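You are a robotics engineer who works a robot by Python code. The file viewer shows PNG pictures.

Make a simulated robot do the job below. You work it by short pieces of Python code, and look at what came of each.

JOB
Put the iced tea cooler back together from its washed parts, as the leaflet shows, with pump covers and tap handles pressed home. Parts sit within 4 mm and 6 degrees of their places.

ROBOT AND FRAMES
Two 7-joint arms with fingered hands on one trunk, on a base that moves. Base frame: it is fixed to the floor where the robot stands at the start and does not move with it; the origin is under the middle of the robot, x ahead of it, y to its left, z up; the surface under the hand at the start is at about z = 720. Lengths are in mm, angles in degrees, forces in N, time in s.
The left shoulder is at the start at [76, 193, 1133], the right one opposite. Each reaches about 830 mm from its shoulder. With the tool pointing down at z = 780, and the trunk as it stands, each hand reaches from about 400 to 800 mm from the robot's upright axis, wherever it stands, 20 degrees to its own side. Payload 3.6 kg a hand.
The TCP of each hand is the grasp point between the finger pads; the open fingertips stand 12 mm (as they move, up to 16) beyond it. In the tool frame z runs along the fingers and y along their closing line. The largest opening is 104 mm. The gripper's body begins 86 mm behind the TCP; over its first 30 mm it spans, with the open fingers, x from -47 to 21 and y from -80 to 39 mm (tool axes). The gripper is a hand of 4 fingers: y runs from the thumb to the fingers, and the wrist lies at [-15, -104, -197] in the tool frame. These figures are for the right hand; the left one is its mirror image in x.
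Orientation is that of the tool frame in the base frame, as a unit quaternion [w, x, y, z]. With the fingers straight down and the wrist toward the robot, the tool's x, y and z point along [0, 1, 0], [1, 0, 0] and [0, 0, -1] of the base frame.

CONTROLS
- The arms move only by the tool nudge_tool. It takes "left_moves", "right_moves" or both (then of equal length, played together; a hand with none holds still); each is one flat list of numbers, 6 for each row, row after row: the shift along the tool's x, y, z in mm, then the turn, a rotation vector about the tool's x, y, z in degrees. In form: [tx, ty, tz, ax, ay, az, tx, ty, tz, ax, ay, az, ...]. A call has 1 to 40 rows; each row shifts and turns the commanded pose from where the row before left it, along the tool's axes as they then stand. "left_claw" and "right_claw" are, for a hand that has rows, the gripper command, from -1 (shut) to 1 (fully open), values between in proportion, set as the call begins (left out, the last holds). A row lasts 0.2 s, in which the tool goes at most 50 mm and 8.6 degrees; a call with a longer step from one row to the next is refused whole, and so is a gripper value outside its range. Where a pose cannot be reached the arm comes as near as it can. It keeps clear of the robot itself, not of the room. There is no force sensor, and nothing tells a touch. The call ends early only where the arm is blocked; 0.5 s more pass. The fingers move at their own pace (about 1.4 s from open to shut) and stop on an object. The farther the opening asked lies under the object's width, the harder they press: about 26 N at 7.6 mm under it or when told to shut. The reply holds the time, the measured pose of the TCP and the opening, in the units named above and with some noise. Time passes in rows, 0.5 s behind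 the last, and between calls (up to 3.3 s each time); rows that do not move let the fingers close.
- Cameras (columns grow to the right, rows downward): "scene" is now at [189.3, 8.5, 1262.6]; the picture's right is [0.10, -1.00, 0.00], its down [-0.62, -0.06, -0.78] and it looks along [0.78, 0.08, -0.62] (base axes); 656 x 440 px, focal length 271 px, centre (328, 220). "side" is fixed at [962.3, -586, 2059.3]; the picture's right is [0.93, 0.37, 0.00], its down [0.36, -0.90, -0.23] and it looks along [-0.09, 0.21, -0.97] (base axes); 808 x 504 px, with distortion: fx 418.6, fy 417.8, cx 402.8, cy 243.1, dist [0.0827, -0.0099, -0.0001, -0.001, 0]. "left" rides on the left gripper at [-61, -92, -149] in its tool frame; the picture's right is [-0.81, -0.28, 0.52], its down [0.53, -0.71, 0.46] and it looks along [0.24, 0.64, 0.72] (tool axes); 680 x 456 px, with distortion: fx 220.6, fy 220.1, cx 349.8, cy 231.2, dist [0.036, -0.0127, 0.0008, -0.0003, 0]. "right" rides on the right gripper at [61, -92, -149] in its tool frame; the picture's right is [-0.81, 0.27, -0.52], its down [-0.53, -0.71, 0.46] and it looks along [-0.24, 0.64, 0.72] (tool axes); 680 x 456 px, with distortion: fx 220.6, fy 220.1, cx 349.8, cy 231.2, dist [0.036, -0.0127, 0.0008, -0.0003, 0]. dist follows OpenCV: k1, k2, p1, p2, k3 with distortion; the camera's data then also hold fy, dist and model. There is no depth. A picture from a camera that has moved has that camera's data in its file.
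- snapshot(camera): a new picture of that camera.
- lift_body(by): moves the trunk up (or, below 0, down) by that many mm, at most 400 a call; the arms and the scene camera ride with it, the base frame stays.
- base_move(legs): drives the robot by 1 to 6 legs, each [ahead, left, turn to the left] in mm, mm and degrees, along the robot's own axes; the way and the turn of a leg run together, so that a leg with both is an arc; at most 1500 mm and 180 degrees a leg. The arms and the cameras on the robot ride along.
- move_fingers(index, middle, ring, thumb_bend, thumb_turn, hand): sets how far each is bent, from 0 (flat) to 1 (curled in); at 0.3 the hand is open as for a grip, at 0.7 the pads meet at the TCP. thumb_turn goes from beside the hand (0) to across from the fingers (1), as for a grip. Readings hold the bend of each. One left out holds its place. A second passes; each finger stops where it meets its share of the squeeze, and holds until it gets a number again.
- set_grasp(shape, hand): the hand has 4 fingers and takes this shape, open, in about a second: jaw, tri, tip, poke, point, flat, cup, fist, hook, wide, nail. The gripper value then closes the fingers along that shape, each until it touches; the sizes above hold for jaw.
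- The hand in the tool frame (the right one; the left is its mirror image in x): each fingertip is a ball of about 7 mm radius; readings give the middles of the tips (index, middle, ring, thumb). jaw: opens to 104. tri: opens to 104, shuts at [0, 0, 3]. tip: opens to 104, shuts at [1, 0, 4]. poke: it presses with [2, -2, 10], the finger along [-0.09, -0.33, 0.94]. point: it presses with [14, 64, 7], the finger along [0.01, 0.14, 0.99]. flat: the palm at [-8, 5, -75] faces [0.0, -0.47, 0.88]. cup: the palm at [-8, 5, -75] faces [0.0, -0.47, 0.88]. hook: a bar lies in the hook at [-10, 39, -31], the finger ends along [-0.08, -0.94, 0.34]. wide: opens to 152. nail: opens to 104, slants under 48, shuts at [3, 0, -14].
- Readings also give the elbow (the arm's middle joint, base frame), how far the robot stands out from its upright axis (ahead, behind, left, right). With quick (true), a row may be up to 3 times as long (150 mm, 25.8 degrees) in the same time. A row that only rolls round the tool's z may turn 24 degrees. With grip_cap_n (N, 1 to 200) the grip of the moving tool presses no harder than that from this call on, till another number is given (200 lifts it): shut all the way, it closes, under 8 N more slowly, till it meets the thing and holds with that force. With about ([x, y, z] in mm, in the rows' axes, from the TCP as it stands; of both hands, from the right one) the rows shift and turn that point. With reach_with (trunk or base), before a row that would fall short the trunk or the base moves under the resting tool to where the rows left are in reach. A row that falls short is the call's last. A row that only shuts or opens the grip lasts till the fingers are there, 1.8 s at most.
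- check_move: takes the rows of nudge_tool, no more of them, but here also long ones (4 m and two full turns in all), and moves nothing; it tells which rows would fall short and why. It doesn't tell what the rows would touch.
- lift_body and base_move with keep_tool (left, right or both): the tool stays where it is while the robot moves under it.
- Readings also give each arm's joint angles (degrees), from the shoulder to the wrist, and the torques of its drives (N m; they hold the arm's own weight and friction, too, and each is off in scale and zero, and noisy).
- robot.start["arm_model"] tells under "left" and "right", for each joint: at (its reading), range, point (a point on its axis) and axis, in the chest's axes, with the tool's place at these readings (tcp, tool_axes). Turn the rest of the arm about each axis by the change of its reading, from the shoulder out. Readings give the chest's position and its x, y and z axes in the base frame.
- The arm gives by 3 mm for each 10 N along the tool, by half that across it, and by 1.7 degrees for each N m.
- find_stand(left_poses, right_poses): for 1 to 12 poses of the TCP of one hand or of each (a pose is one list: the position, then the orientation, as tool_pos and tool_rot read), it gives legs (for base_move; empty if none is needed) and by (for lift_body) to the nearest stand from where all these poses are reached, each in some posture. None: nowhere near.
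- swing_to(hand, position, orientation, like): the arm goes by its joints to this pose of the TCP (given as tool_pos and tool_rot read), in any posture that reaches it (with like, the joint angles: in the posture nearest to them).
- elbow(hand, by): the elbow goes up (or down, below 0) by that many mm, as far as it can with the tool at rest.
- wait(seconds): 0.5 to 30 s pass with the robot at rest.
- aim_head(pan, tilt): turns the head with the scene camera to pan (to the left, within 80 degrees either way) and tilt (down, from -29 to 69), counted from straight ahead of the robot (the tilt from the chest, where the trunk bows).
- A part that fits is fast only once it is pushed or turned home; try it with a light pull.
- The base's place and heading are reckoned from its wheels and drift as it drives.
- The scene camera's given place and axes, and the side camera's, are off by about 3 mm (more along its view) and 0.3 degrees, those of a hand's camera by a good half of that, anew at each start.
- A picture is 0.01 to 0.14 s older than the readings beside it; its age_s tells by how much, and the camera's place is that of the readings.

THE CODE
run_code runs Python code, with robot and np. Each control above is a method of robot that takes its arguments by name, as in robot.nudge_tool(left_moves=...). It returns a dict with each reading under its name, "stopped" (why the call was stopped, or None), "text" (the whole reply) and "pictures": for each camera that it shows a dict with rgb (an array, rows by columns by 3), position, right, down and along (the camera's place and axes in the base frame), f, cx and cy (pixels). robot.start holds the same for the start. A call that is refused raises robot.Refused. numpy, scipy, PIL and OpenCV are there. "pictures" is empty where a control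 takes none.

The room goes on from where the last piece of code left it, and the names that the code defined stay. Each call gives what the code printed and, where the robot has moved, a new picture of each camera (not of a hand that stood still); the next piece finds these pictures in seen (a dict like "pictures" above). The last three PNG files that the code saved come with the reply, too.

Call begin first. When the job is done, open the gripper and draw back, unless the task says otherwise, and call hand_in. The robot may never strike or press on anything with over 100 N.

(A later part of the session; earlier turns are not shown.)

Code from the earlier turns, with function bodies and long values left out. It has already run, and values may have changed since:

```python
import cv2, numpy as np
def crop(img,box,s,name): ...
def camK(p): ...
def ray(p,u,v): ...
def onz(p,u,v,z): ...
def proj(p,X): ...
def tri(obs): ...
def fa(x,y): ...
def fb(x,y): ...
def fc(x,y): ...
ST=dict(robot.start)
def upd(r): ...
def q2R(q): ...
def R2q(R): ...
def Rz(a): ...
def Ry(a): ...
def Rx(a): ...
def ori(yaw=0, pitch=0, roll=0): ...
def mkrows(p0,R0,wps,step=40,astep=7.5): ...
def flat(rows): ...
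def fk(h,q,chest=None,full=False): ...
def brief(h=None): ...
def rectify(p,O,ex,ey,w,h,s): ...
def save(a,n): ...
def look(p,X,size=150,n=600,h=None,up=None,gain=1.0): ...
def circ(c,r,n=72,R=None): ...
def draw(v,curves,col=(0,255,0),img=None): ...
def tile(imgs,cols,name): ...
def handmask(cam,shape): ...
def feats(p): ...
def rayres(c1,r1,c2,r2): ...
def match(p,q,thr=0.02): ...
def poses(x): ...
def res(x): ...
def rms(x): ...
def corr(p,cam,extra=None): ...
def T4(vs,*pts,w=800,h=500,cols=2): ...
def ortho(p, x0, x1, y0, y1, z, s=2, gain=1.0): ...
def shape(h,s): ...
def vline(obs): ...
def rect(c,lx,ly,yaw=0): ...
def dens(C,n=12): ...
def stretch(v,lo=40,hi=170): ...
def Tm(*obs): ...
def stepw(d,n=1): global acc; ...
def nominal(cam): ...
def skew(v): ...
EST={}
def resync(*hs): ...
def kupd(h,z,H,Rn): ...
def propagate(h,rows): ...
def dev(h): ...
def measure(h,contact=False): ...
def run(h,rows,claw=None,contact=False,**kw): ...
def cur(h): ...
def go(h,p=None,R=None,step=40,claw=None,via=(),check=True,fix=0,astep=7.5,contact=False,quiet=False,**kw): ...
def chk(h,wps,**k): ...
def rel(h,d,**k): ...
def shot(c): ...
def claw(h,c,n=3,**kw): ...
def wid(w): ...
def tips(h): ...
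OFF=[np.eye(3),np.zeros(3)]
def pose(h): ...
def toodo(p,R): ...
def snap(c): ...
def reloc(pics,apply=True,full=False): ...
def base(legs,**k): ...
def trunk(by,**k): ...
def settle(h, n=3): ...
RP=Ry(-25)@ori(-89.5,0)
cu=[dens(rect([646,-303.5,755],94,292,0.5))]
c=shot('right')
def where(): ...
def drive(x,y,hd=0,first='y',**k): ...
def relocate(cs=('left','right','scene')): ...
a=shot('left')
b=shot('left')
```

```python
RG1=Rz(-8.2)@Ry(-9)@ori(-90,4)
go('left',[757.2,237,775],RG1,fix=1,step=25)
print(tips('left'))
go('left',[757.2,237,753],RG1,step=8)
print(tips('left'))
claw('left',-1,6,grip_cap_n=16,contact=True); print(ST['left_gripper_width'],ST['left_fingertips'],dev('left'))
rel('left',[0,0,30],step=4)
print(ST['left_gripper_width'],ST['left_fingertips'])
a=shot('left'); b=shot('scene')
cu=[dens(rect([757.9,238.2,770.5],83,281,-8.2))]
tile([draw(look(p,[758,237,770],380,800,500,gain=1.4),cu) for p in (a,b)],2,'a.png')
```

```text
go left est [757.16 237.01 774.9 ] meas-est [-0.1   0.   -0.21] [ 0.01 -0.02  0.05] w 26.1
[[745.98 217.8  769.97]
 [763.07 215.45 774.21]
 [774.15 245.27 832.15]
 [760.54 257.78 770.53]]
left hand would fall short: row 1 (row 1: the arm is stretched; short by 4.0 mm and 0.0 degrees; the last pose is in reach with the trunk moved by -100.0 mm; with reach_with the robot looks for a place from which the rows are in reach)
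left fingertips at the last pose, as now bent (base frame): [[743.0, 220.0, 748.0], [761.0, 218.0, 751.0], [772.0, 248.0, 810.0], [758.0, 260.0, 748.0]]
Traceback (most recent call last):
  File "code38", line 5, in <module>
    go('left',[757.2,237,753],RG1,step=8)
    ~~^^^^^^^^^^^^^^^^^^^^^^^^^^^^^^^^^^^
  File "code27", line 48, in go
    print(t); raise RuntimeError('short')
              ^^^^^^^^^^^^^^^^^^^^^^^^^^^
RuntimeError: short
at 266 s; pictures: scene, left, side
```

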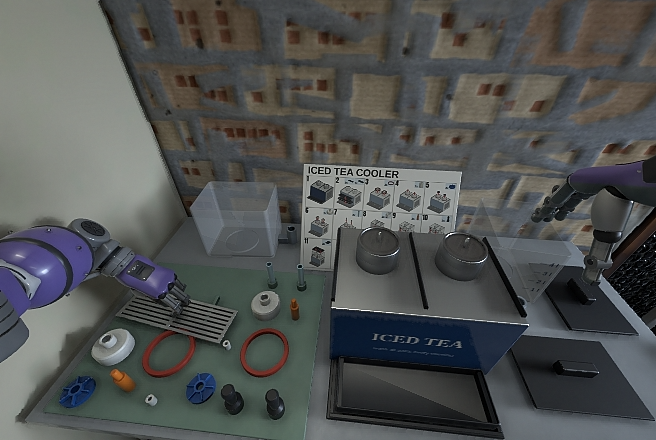

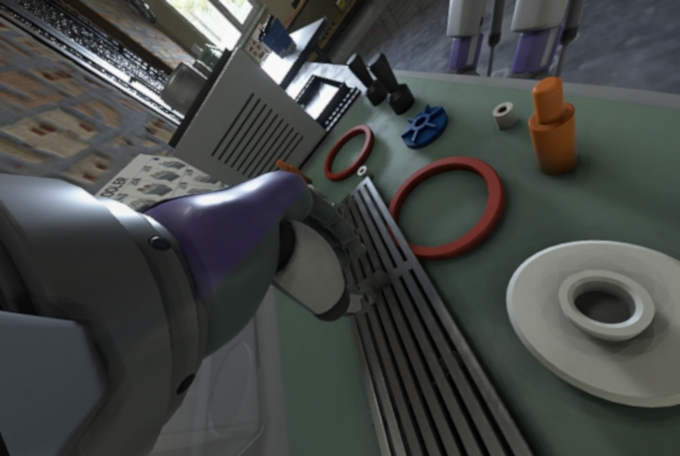

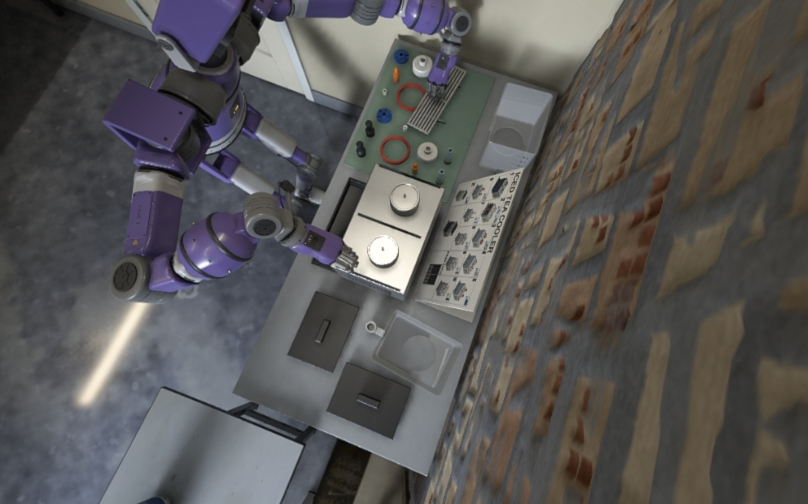

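```python
rel('left',[0,0,80])
trunk(-55); brief()
settle('left',2)
go('left',[757.2,237,775],RG1,fix=1,step=25)
go('left',[757.2,237,753],RG1,step=8)
print(tips('left'))
claw('left',-1,6,grip_cap_n=16,contact=True); print(ST['left_gripper_width'],ST['left_fingertips'],dev('left'))
rel('left',[0,0,30],step=4)
print(ST['left_gripper_width'],ST['left_fingertips'])
a=shot('left'); b=shot('scene')
cu=[dens(rect([757.9,238.2,770.5],83,281,-8.2))]
tile([draw(look(p,[758,237,770],380,800,500,gain=1.4),cu) for p in (a,b)],2,'a.png')
```

```text
go left est [757.16 237.84 855.73] meas-est [0.01 1.27 1.26] [ 0.11 -0.02  0.04] w 26.1
trunk None [314.4, -170.0, 1148.2] [-371.0, 165.0]
left pos [756.86 236.91 799.09] z [0.14, -0.09, -0.99] y [-0.15, -0.99, 0.07] w 26.1 q [71.6, 51.3, -24.4, 53.7, 95.0, -99.1, -112.7] elb [485.1, 260.1, 999.8]
right pos [ 722.84 -447.7  1026.89] z [0.0, 0.0, -1.0] y [1.0, -0.0, 0.0] w 98.1 q [87.3, 72.4, -33.9, 129.0, -111.3, 90.8, -132.6] elb [441.5, -655.9, 1100.1]
go left est [757.28 236.96 774.94] meas-est [ 0.38 -0.15 -0.25] [-0.07  0.09 -0.06] w 26.1
go left est [757.13 237.36 753.27] meas-est [-0.26  1.24  0.92] [-0.09 -0.01  0.05] w 26.1
[[745.95 218.16 748.34]
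 [763.03 215.81 752.59]
 [774.11 245.63 810.52]
 [760.81 257.28 748.82]]
0.1 [[-11.2, 5.1, 5.3], [8.2, 5.8, 3.1], [24.1, -6.7, -59.7], [0.0, -10.0, 3.0]] (array([0.74, 0.94, 1.42]), array([-0.19,  0.11,  0.03]))
go left est [756.94 237.38 783.25] meas-est [-0.48  0.03 -0.06] [-0.06  0.09 -0.06] w 0.3
0.3 [[-8.3, 6.2, 5.1], [8.7, 6.8, 3.6], [24.4, -3.9, -66.5], [-0.3, -8.6, 3.1]]
at 280 s; pictures: scene, right, left, side, a.png
```

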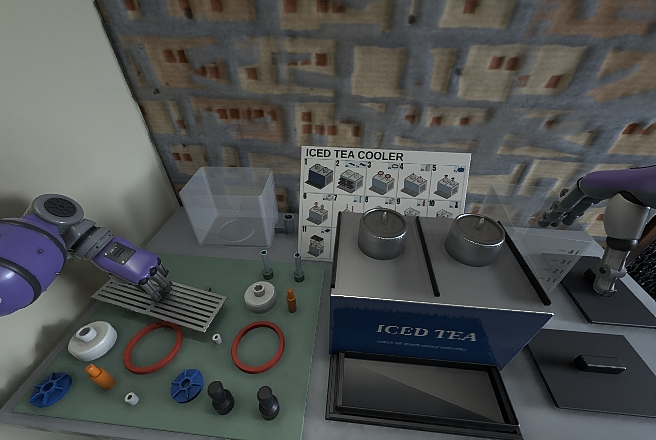

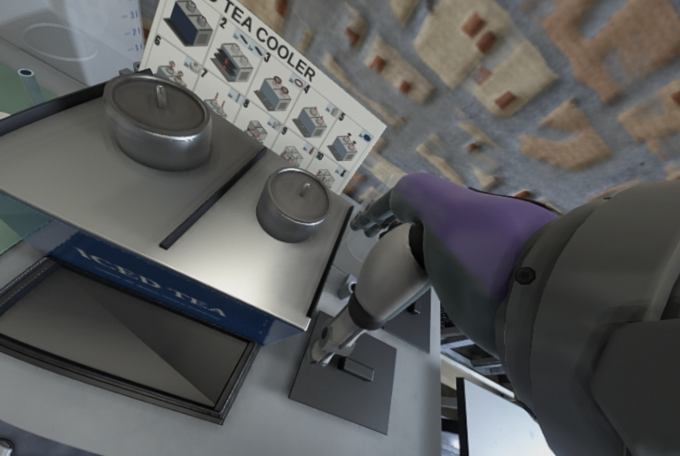

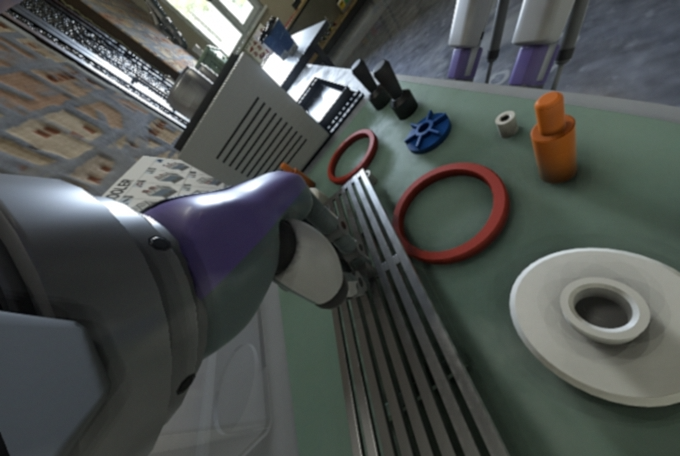

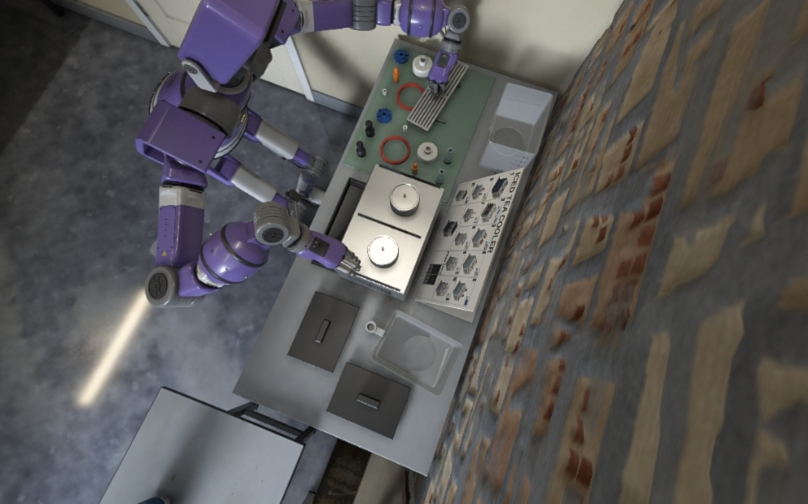

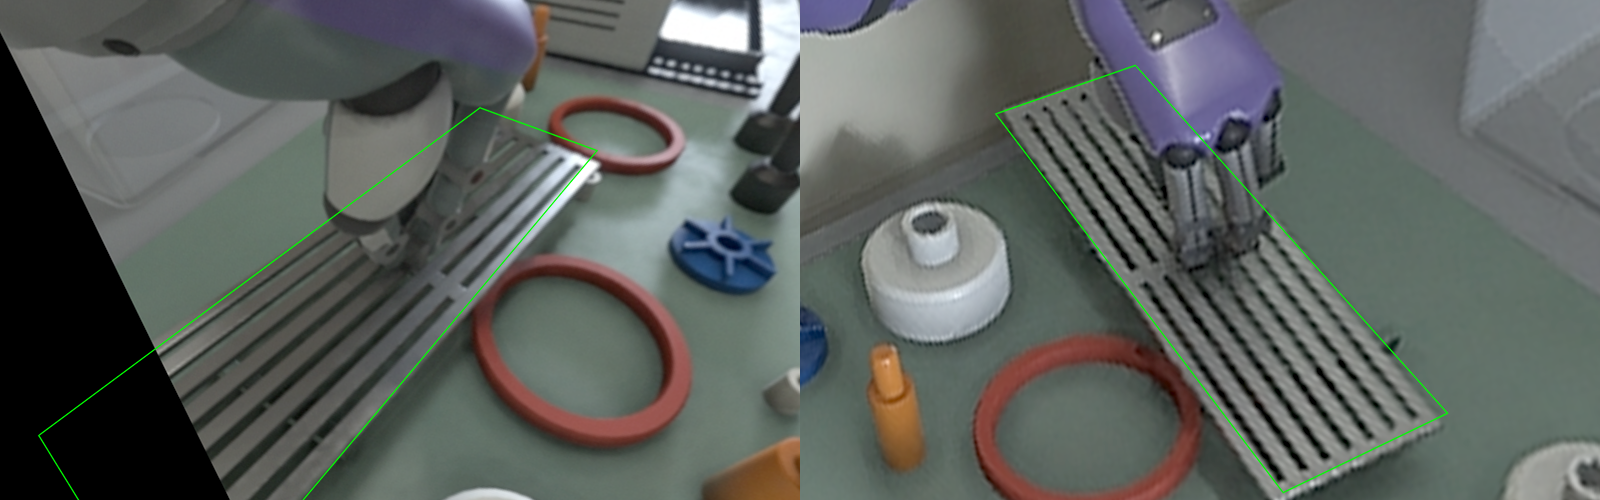

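```python
go('right',[640,-640,880],ori(20,10),via=[([660,-620,1030],None)])
RG2=Rz(0.5)@Ry(-9)@ori(-90,4)
wp=[([757,237,870],RG1),([640,150,870],RG2),([625,-100,870],RG2),([625,-303,870],RG2),([640,-303,800],RG2),([645,-303,764],RG2)]
print(chk('left',wp))
```

```text
right hand would fall short: row 3, 4 (row 3: joint 7 at its end (1 is at the shoulder); short by 47.0 mm and 7.0 degrees; another posture of the arm reaches the last pose; with reach_with the robot looks for a place from which the rows are in reach)
right fingertips at the last pose, as now bent (base frame): [[689.0, -614.0, 886.0], [698.0, -629.0, 886.0], [704.0, -645.0, 891.0], [584.0, -659.0, 868.0]]
Traceback (most recent call last):
  File "code40", line 2, in <module>
    go('right',[640,-640,880],ori(20,10),via=[([660,-620,1030],None)])
    ~~^^^^^^^^^^^^^^^^^^^^^^^^^^^^^^^^^^^^^^^^^^^^^^^^^^^^^^^^^^^^^^^^
  File "code27", line 48, in go
    print(t); raise RuntimeError('short')
              ^^^^^^^^^^^^^^^^^^^^^^^^^^^
RuntimeError: short
at 282 s; pictures: scene, side
```

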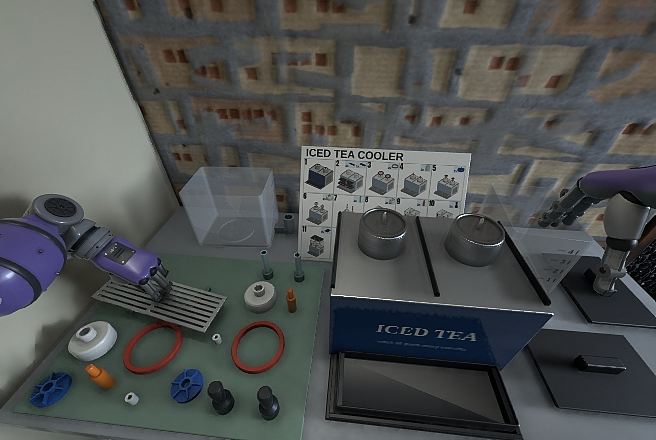

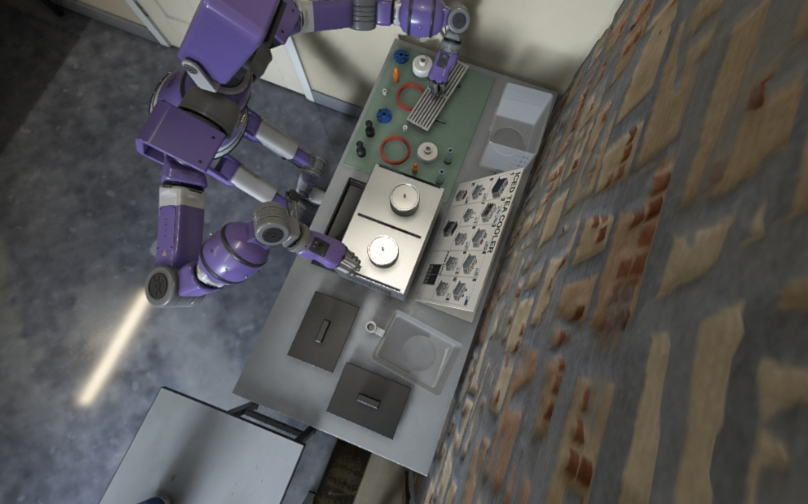

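```python
for p_,R_ in [([680,-600,900],ori(30,10)),([690,-580,900],ori(45,10)),([680,-560,930],ori(30,0))]:
    print(chk('right',[([690,-600,1030],ori(10,0)),(p_,R_)])[:150])
RG2=Rz(0.5)@Ry(-9)@ori(-90,4)
wp=[([757,237,870],RG1),([640,150,870],RG2),([625,-100,870],RG2),([625,-303,870],RG2),([640,-303,800],RG2),([645,-303,764],RG2)]
print(chk('left',wp))
```

```text
right hand would fall short: row 1, 2 (row 1: joint 7 at its end (1 is at the shoulder); short by 9.0 mm and 1.0 degrees; another posture of the arm r
right hand would fall short: row 1, 2 (row 1: joint 7 at its end (1 is at the shoulder); short by 9.0 mm and 1.0 degrees; another posture of the arm r
right hand would fall short: row 1, 2 (row 1: joint 7 at its end (1 is at the shoulder); short by 9.0 mm and 1.0 degrees; another posture of the arm r
every row is in reach
left fingertips at the last pose, as now bent (base frame): [[637.0, -308.0, 758.0], [654.0, -308.0, 761.0], [658.0, -292.0, 832.0], [645.0, -292.0, 760.0]]
at 284 s; pictures: scene, side
```

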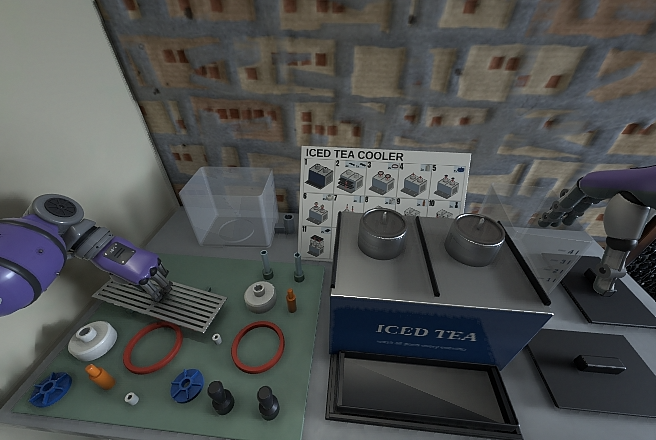

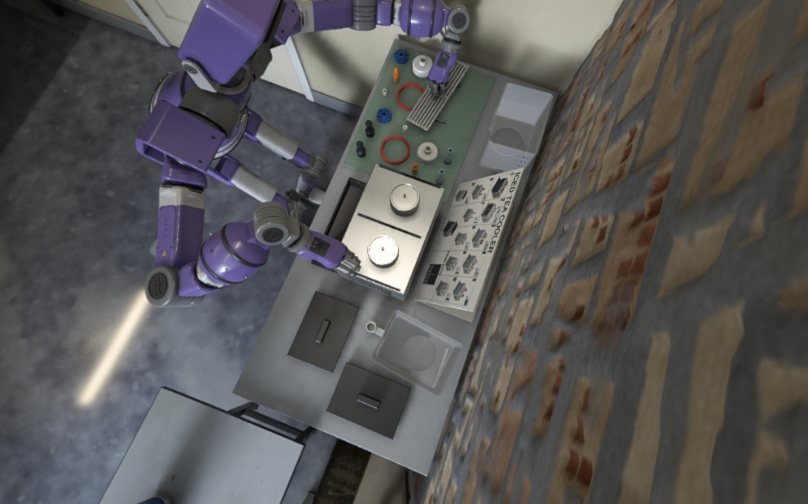

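```python
go('right',[620,-720,1090],ori(-45,15),via=[([700,-560,1070],ori(-20,5))])
q=ST['right_joint angles']; print(q)
like=q[:4]+[q[4]+180,-q[5],q[6]+180]
print(like)
pp=toodo([620,-720,1090],ori(-45,15))
try:
    r=upd(robot.swing_to(hand='right',position=pp[:3],orientation=pp[3:],like=like)); print(r['stopped']); resync('right')
except robot.Refused as e: print(e)
brief()
```

```text
go right est [ 619.69 -719.89 1090.78] meas-est [-0.05  0.    0.21] [-0.01 -0.01 -0.04] w 98.1
[91.1, 123.0, -49.9, 125.0, -113.7, 64.0, -117.0]
[91.1, 123.0, -49.9, 125.0, 66.3, -64.0, 63.0]
None
left pos [756.16 237.41 783.29] z [0.14, -0.09, -0.99] y [-0.15, -0.99, 0.07] w 0.0 q [71.1, 50.1, -24.0, 51.9, 93.7, -98.3, -114.5] elb [483.7, 259.6, 995.5]
right pos [ 619.84 -720.79 1089.09] z [0.18, -0.18, -0.97] y [0.68, -0.68, 0.26] w 98.1 q [89.3, 123.6, -49.0, 124.8, 66.7, -62.9, 63.6] elb [214.4, -636.4, 1231.9]
at 293 s; pictures: scene, right, side
```

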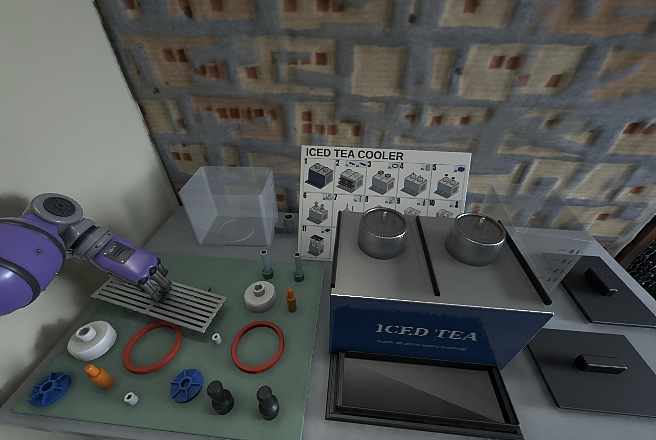

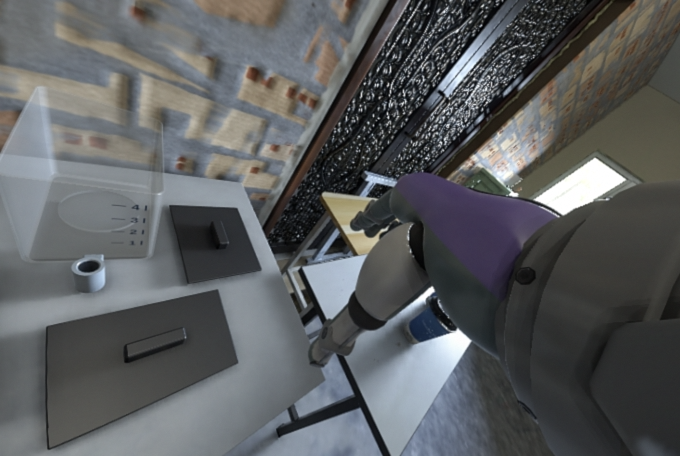

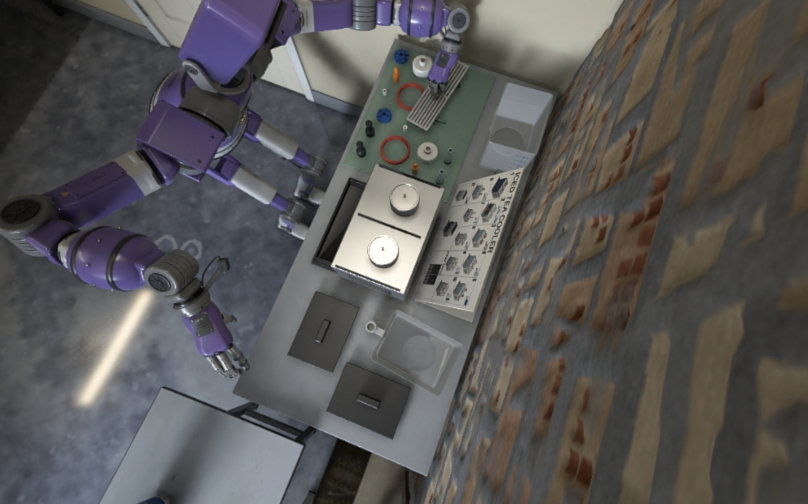

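```python
go('right',[660,-590,880],ori(40,5),via=[([660,-620,1000],ori(10,10))])
go('left',wp[4][0],RG2,via=wp[:4],step=20,astep=4)
print(ST['left_gripper_width'],ST['left_fingertips'],ST['left_elbow'])
settle('right',1)
a=shot('left'); b=shot('scene'); c=shot('right')
t,R=cur('left')
gc=t+np.array([0.7,1.2,-12.5])
cu=[dens(rect(gc,83,281,0.5))]; tr=[dens(rect([646,-303,755],86,282,0.5))]
tile([draw(v,tr,(255,0,0),draw(v,cu)) for v in [look(a,[640,-303,780],400,800,500,gain=1.5),look(b,[640,-303,780],400,800,500,gain=1.5),look(c,[640,-420,770],200,800,500,gain=1.5),look(c,[640,-200,780],250,800,500,gain=1.5)]],2,'a.png')
```

```text
go right est [ 659.99 -589.34  880.72] meas-est [0.04 0.13 0.18] [ 0.06  0.1  -0.04] w 98.1
go left est [ 639.89 -304.33  799.22] meas-est [ 0.27 -0.13  0.18] [-0.09 -0.08 -0.08] w 0.0
0.0 [[-9.5, 6.4, 5.0], [7.1, 6.1, 2.4], [24.4, -3.9, -66.5], [-1.0, -9.9, 2.2]] [514.6, 64.6, 889.0]
at 309 s; pictures: scene, right, left, side, a.png
```

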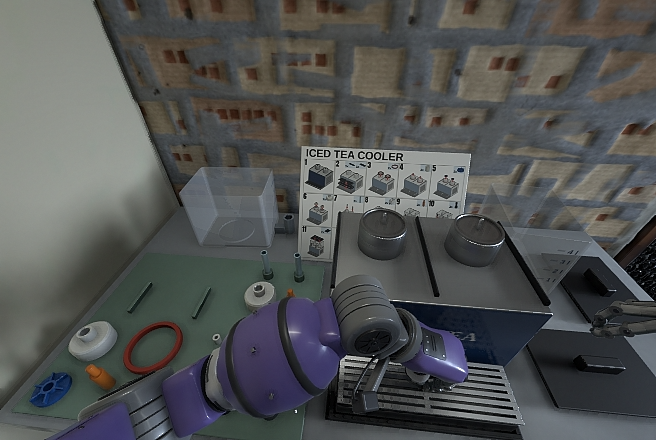

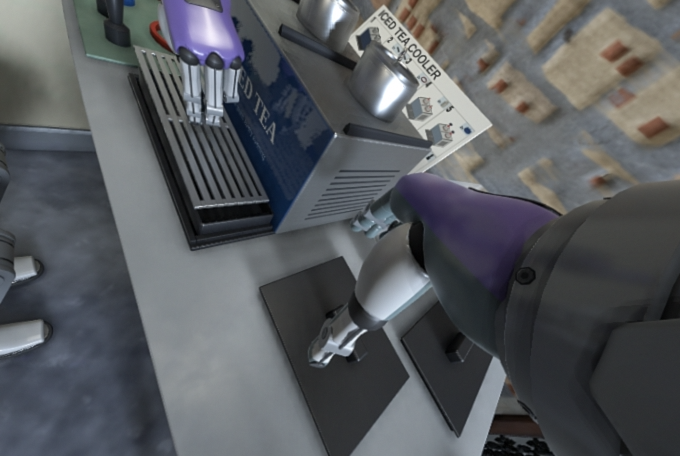

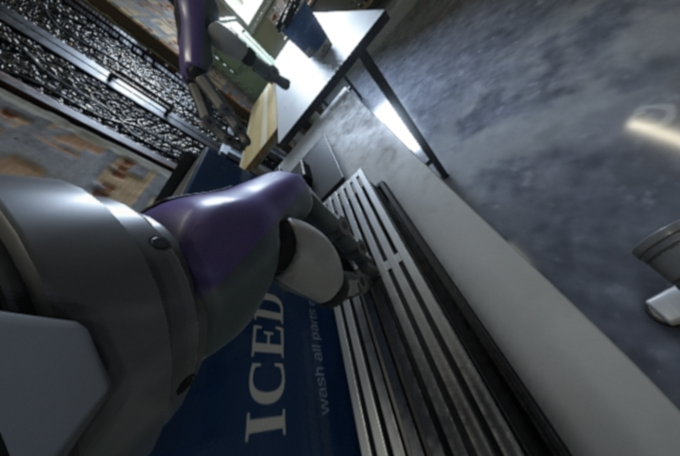

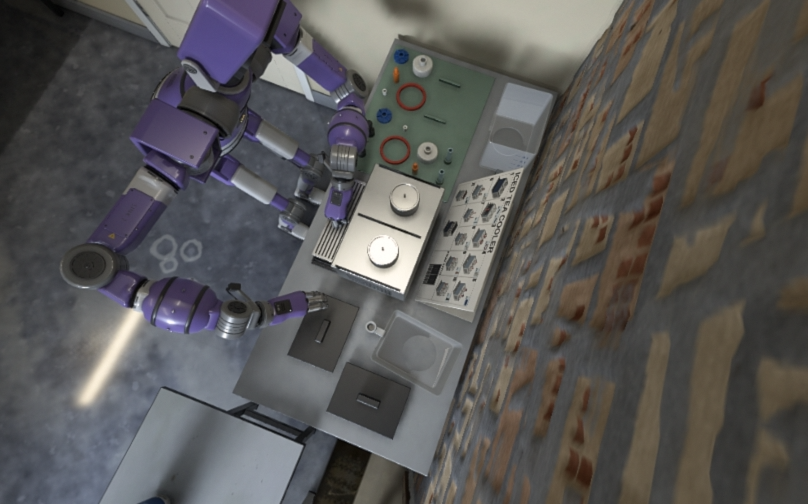

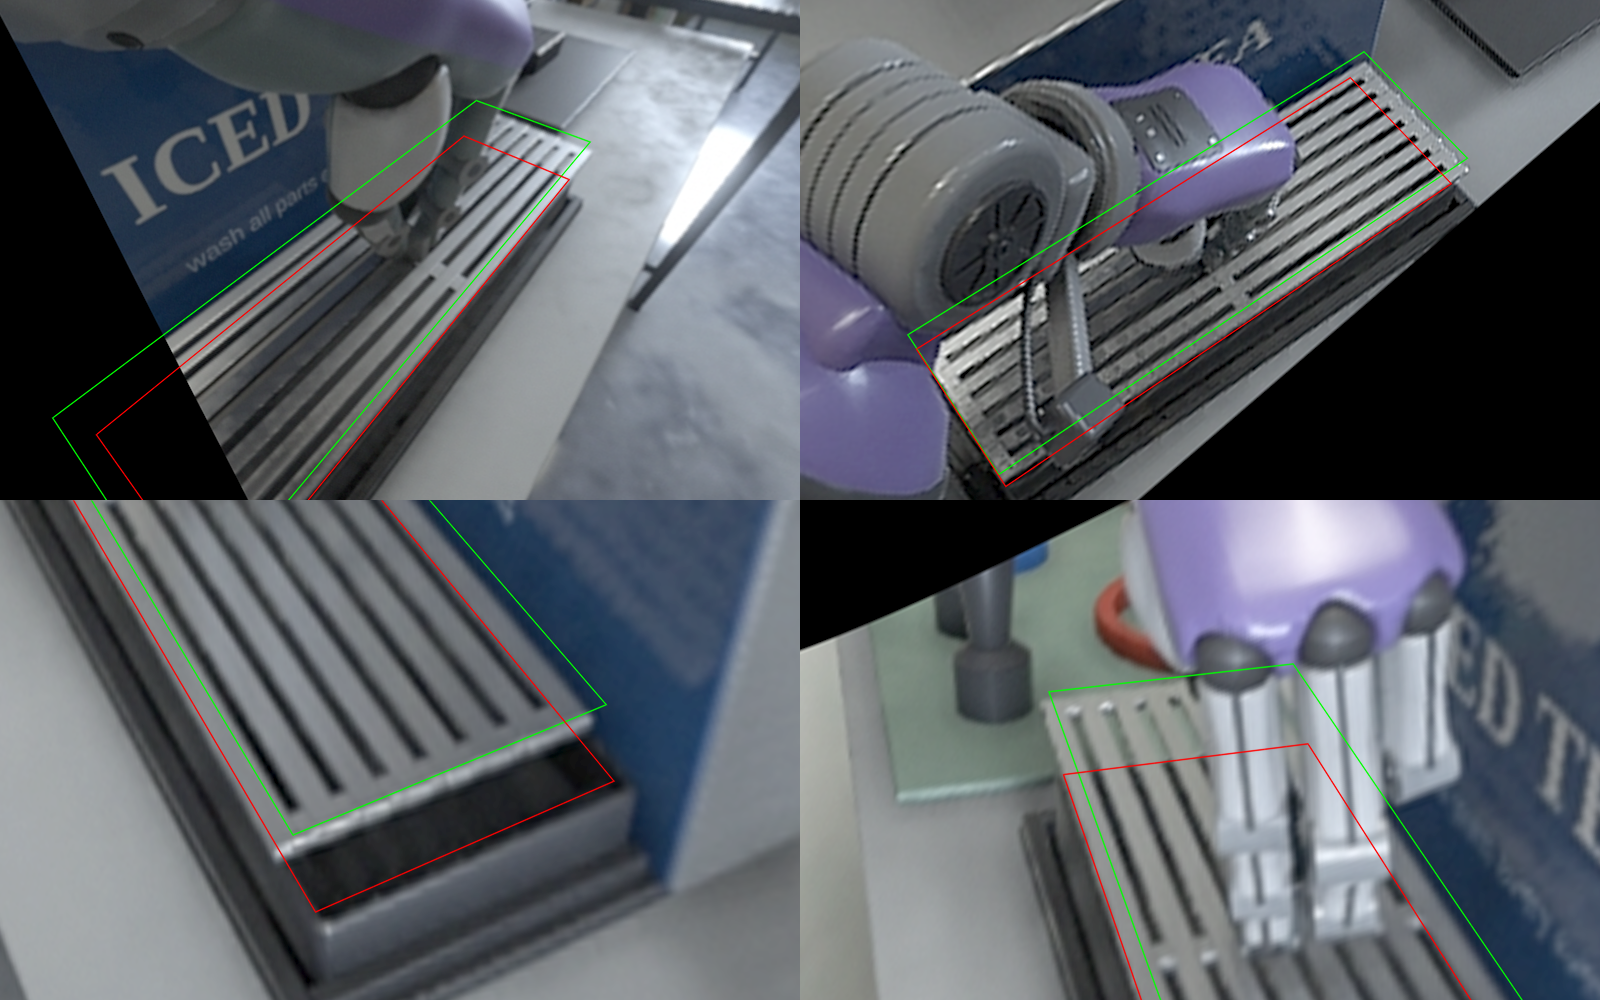

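```python
def elbow(h,by):
    r=upd(robot.elbow(hand=h,by=by)); print('elbow',r['stopped'],ST[h+'_elbow'],dev(h)); return r
vs=[look(a,[640,-303,780],400,800,500),look(b,[640,-303,780],400,800,500),look(c,[640,-420,770],200,800,500),look(c,[640,-200,780],250,800,500)]
print('FR',*T4(vs,(276,850),(1470,172),(592,152)))
print('BR',*T4(vs,(593,714),(1365,58)))
print('FL',*T4(vs,(1042,707),(1001,487)))
print('model',rect(gc,83,281,0.5))
print('tray FR top',onz(vs[2],322,928-500,755),onz(vs[2],634,790-500,755))
elbow('left',70)
```

```text
FR [ 596.37 -442.32  781.56] [0.7, 1.2, 0.4]
BR [ 681.08 -442.23  784.2 ] [0.1, 0.1]
FL [ 595.53 -160.57  780.06] [0.8, 0.8]
model [[ 600.8  -443.64  786.9 ]
 [ 683.8  -442.92  786.9 ]
 [ 681.35 -161.93  786.9 ]
 [ 598.35 -162.65  786.9 ]
 [ 600.8  -443.64  786.9 ]]
tray FR top [ 603.72 -449.36  755.  ] [ 693.2  -448.68  755.  ]
elbow None [571.9, 100.9, 958.2] (array([-0.61, -0.86, -0.11]), array([0.02, 0.01, 0.06]))
at 312 s; pictures: scene, side
```

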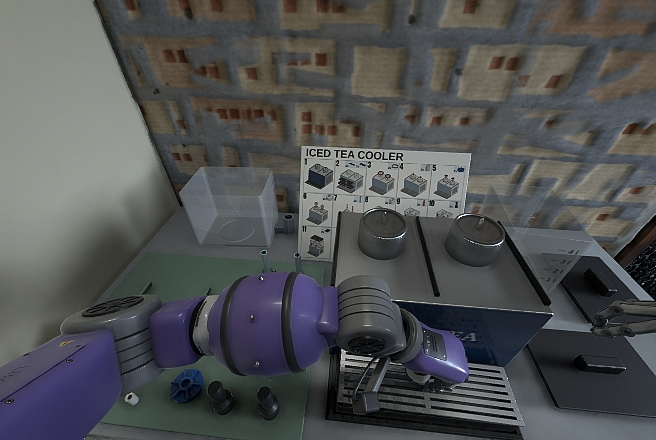

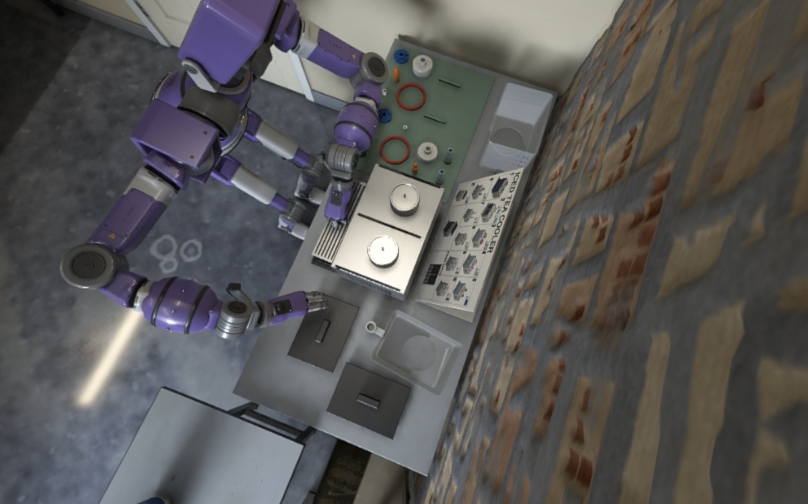

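```python
t,R=cur('left')
RG3=Rz(0.3)@RG2
go('left',t+[8.4,-1.9,-19],RG3,step=6)
print(ST['left_fingertips'],ST['left_elbow'])
a=shot('left'); b=shot('scene'); c=shot('right')
vs=[look(a,[646,-400,760],200,800,500,gain=1.5),look(b,[646,-303,760],400,800,500,gain=1.5),look(c,[646,-430,760],160,800,500,gain=1.5),look(c,[630,-180,760],160,800,500,gain=1.5)]
tile(vs,2,'a.png')
```

```text
go left est [ 648.21 -305.99  780.2 ] meas-est [-1.35 -0.18 -0.51] [-0.08 -0.23 -0.05] w 0.0
[[-10.7, 6.2, 5.2], [7.0, 5.9, 3.8], [24.4, -3.9, -66.5], [-2.5, -9.0, 2.8]] [567.0, 97.3, 944.9]
at 315 s; pictures: scene, left, side, a.png
```

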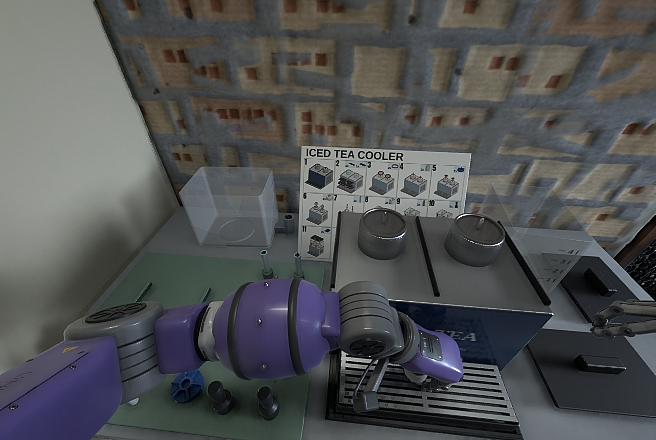

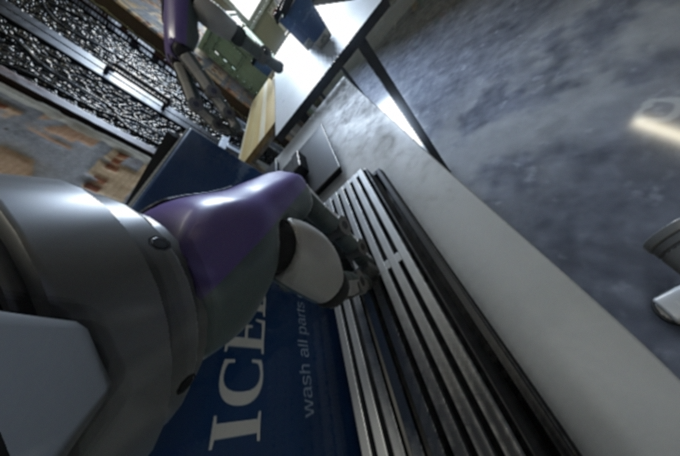

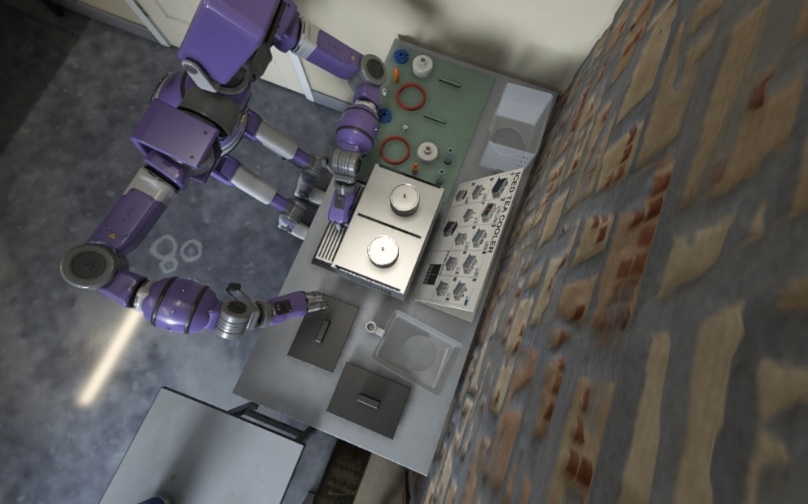

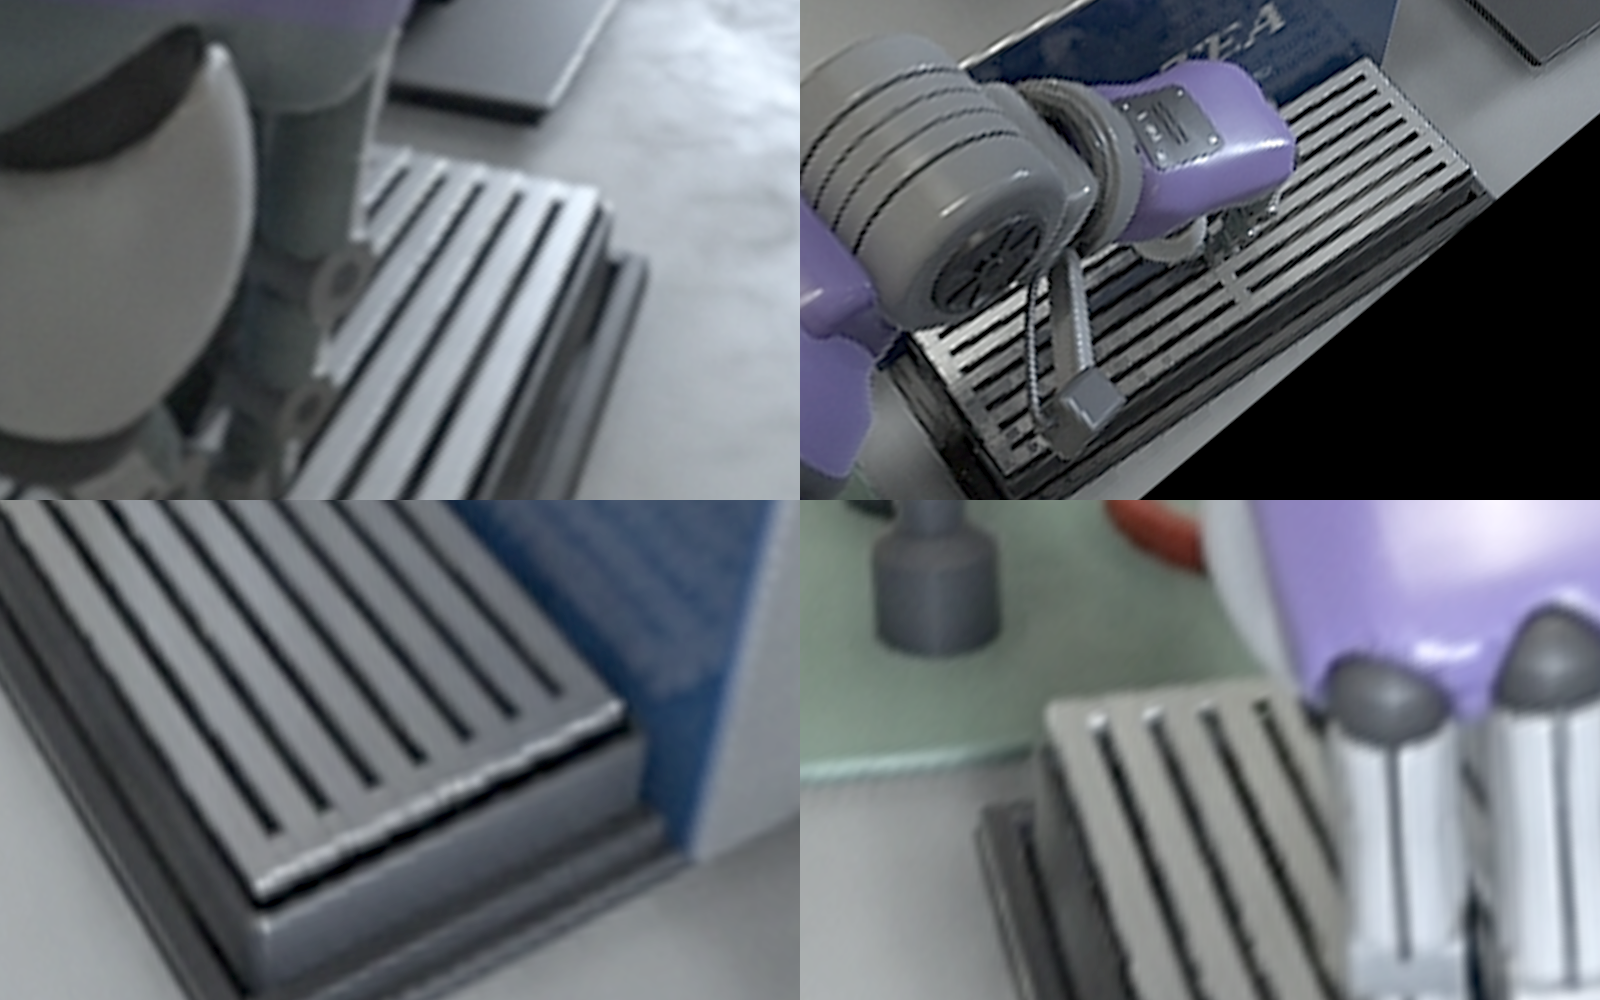

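```python
rel('left',[0.3,0,-9],step=1.5,contact=True)
print(ST['left_fingertips'],ST['left_elbow'])
a=shot('left'); b=shot('scene'); c=shot('right')
vs=[look(a,[646,-400,760],200,800,500,gain=1.5),look(b,[646,-303,760],400,800,500,gain=1.5),look(c,[646,-430,760],160,800,500,gain=1.5),look(c,[630,-180,760],160,800,500,gain=1.5)]
tile(vs,2,'a.png')
```

```text
go left est [ 648.49 -305.86  770.69] meas-est [-0.32  0.99 -0.4 ] [-0.05 -0.07  0.03] w 0.0
[[-10.7, 6.2, 5.2], [7.0, 5.9, 3.8], [24.4, -3.9, -66.5], [-2.5, -9.0, 2.8]] [565.6, 97.8, 948.5]
at 319 s; pictures: scene, left, side, a.png
```

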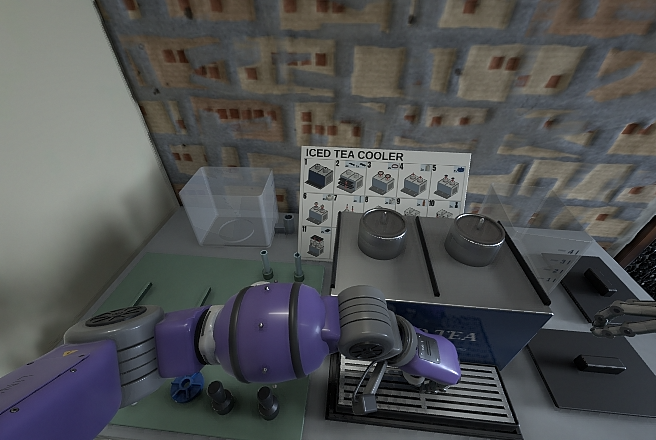

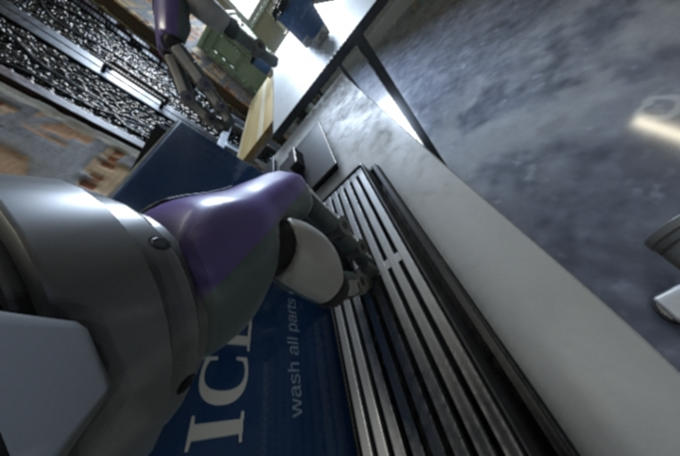

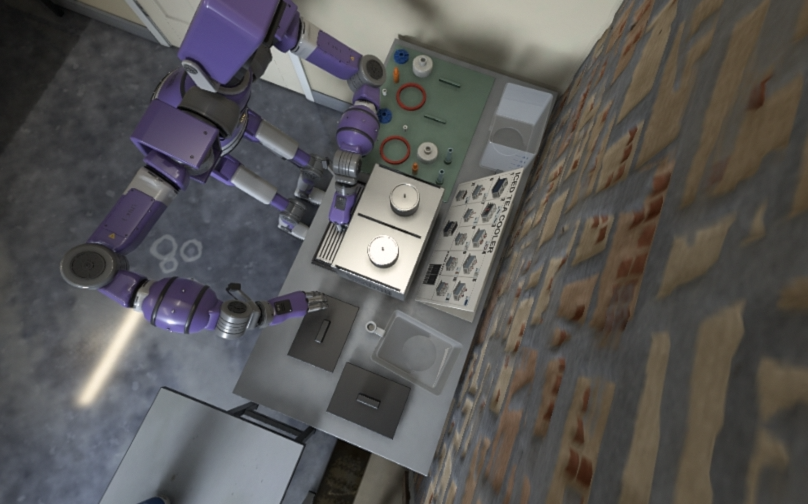

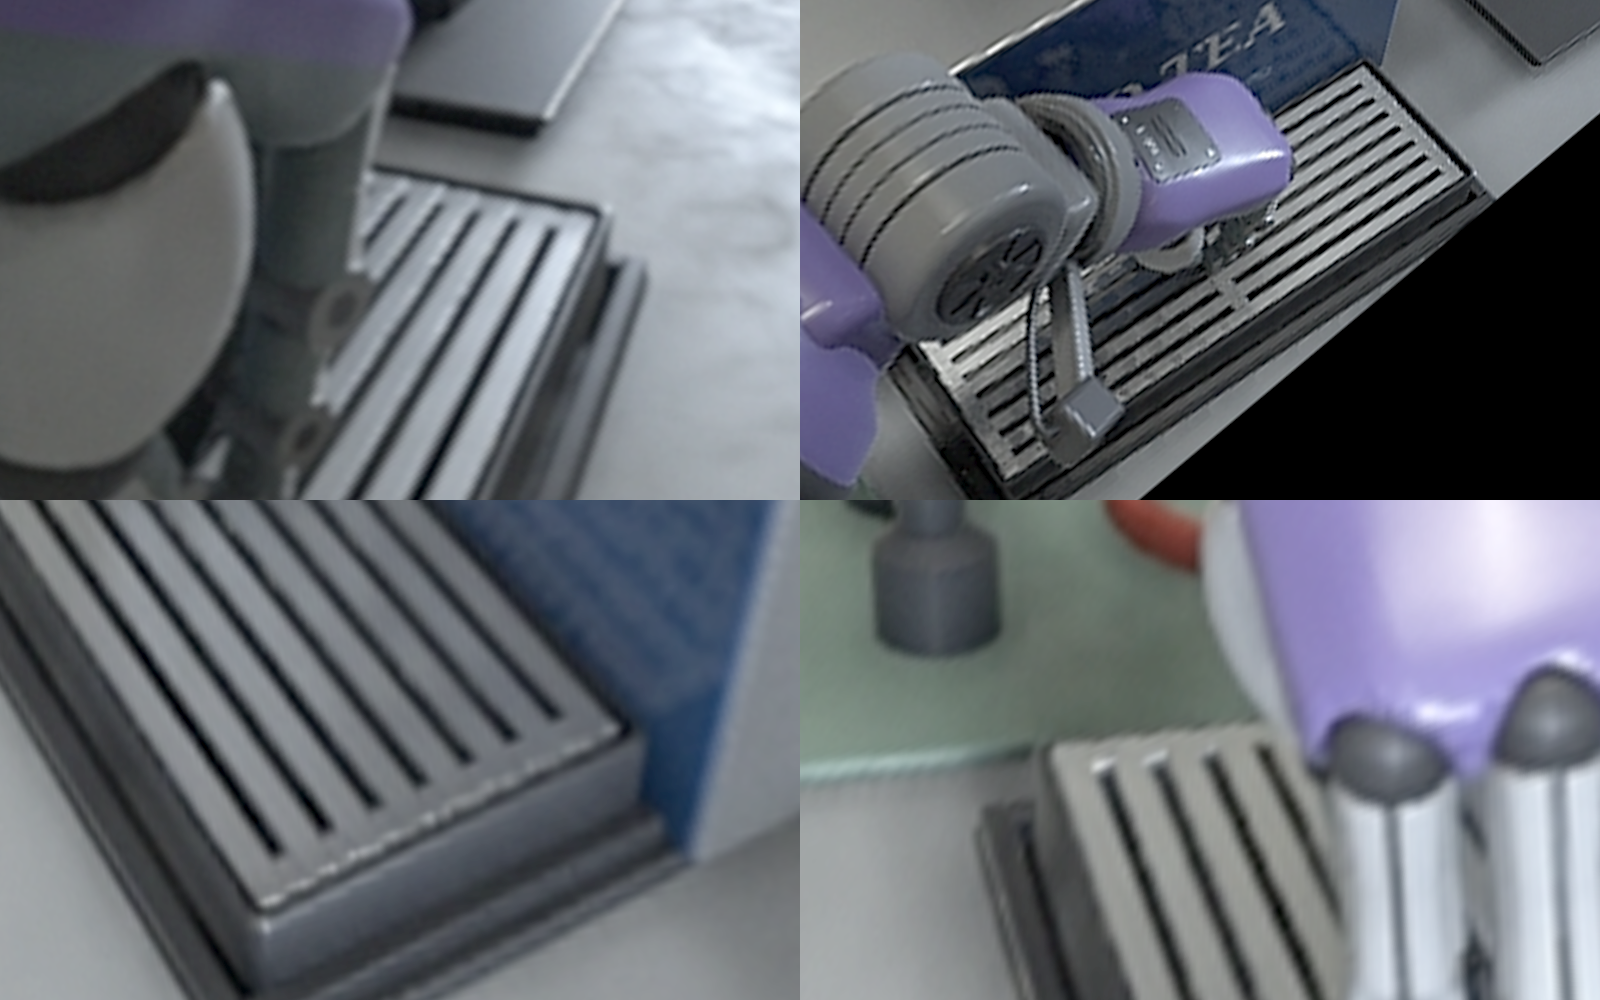

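```python
rel('left',[0,0,-1],step=1.5,contact=True)
claw('left',wid(26),4)
rel('left',[-5,0,30],step=8)
go('left',[615,-300,900],RG3,step=25)
go('left',[640,-100,960],ori(-30,0),claw=1,via=[([615,-200,950],ori(-70,0))])
shape('left','jaw')
a=shot('left'); b=shot('scene'); c=shot('right')
vs=[look(a,[646,-303,760],400,800,500,gain=1.5),look(b,[646,-303,760],400,800,500,gain=1.5),look(c,[646,-430,760],160,800,500,gain=1.5),look(c,[646,-180,760],160,800,500,gain=1.5)]
tile(vs,2,'a.png')
```

```text
go left est [ 648.49 -305.86  769.69] meas-est [-0.22  1.09  0.3 ] [-0.05 -0.07  0.03] w 0.0
go left est [ 643.38 -305.58  800.08] meas-est [-0.12  0.12  0.81] [-0.04 -0.05  0.02] w 24.8
go left est [ 615.18 -299.51  899.62] meas-est [ 0.2   0.73 -0.53] [0.19 0.15 0.04] w 24.8
left hand would fall short: row 5 (row 5: joint 4 at its end (1 is at the shoulder); short by 26.0 mm and 10.0 degrees; the last pose is in reach with the trunk moved by 50.0 mm; with reach_with the robot looks for a place from which the rows are in reach)
left fingertips at the last pose, as now bent (base frame): [[650.0, -116.0, 957.0], [659.0, -101.0, 957.0], [644.0, -74.0, 1016.0], [619.0, -88.0, 958.0]]
Traceback (most recent call last):
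  File "code47", line 6, in <module>
    go('left',[640,-100,960],ori(-30,0),claw=1,via=[([615,-200,950],ori(-70,0))])
    ~~^^^^^^^^^^^^^^^^^^^^^^^^^^^^^^^^^^^^^^^^^^^^^^^^^^^^^^^^^^^^^^^^^^^^^^^^^^^
  File "code27", line 48, in go
    print(t); raise RuntimeError('short')
              ^^^^^^^^^^^^^^^^^^^^^^^^^^^
RuntimeError: short
at 327 s; pictures: scene, left, side
```

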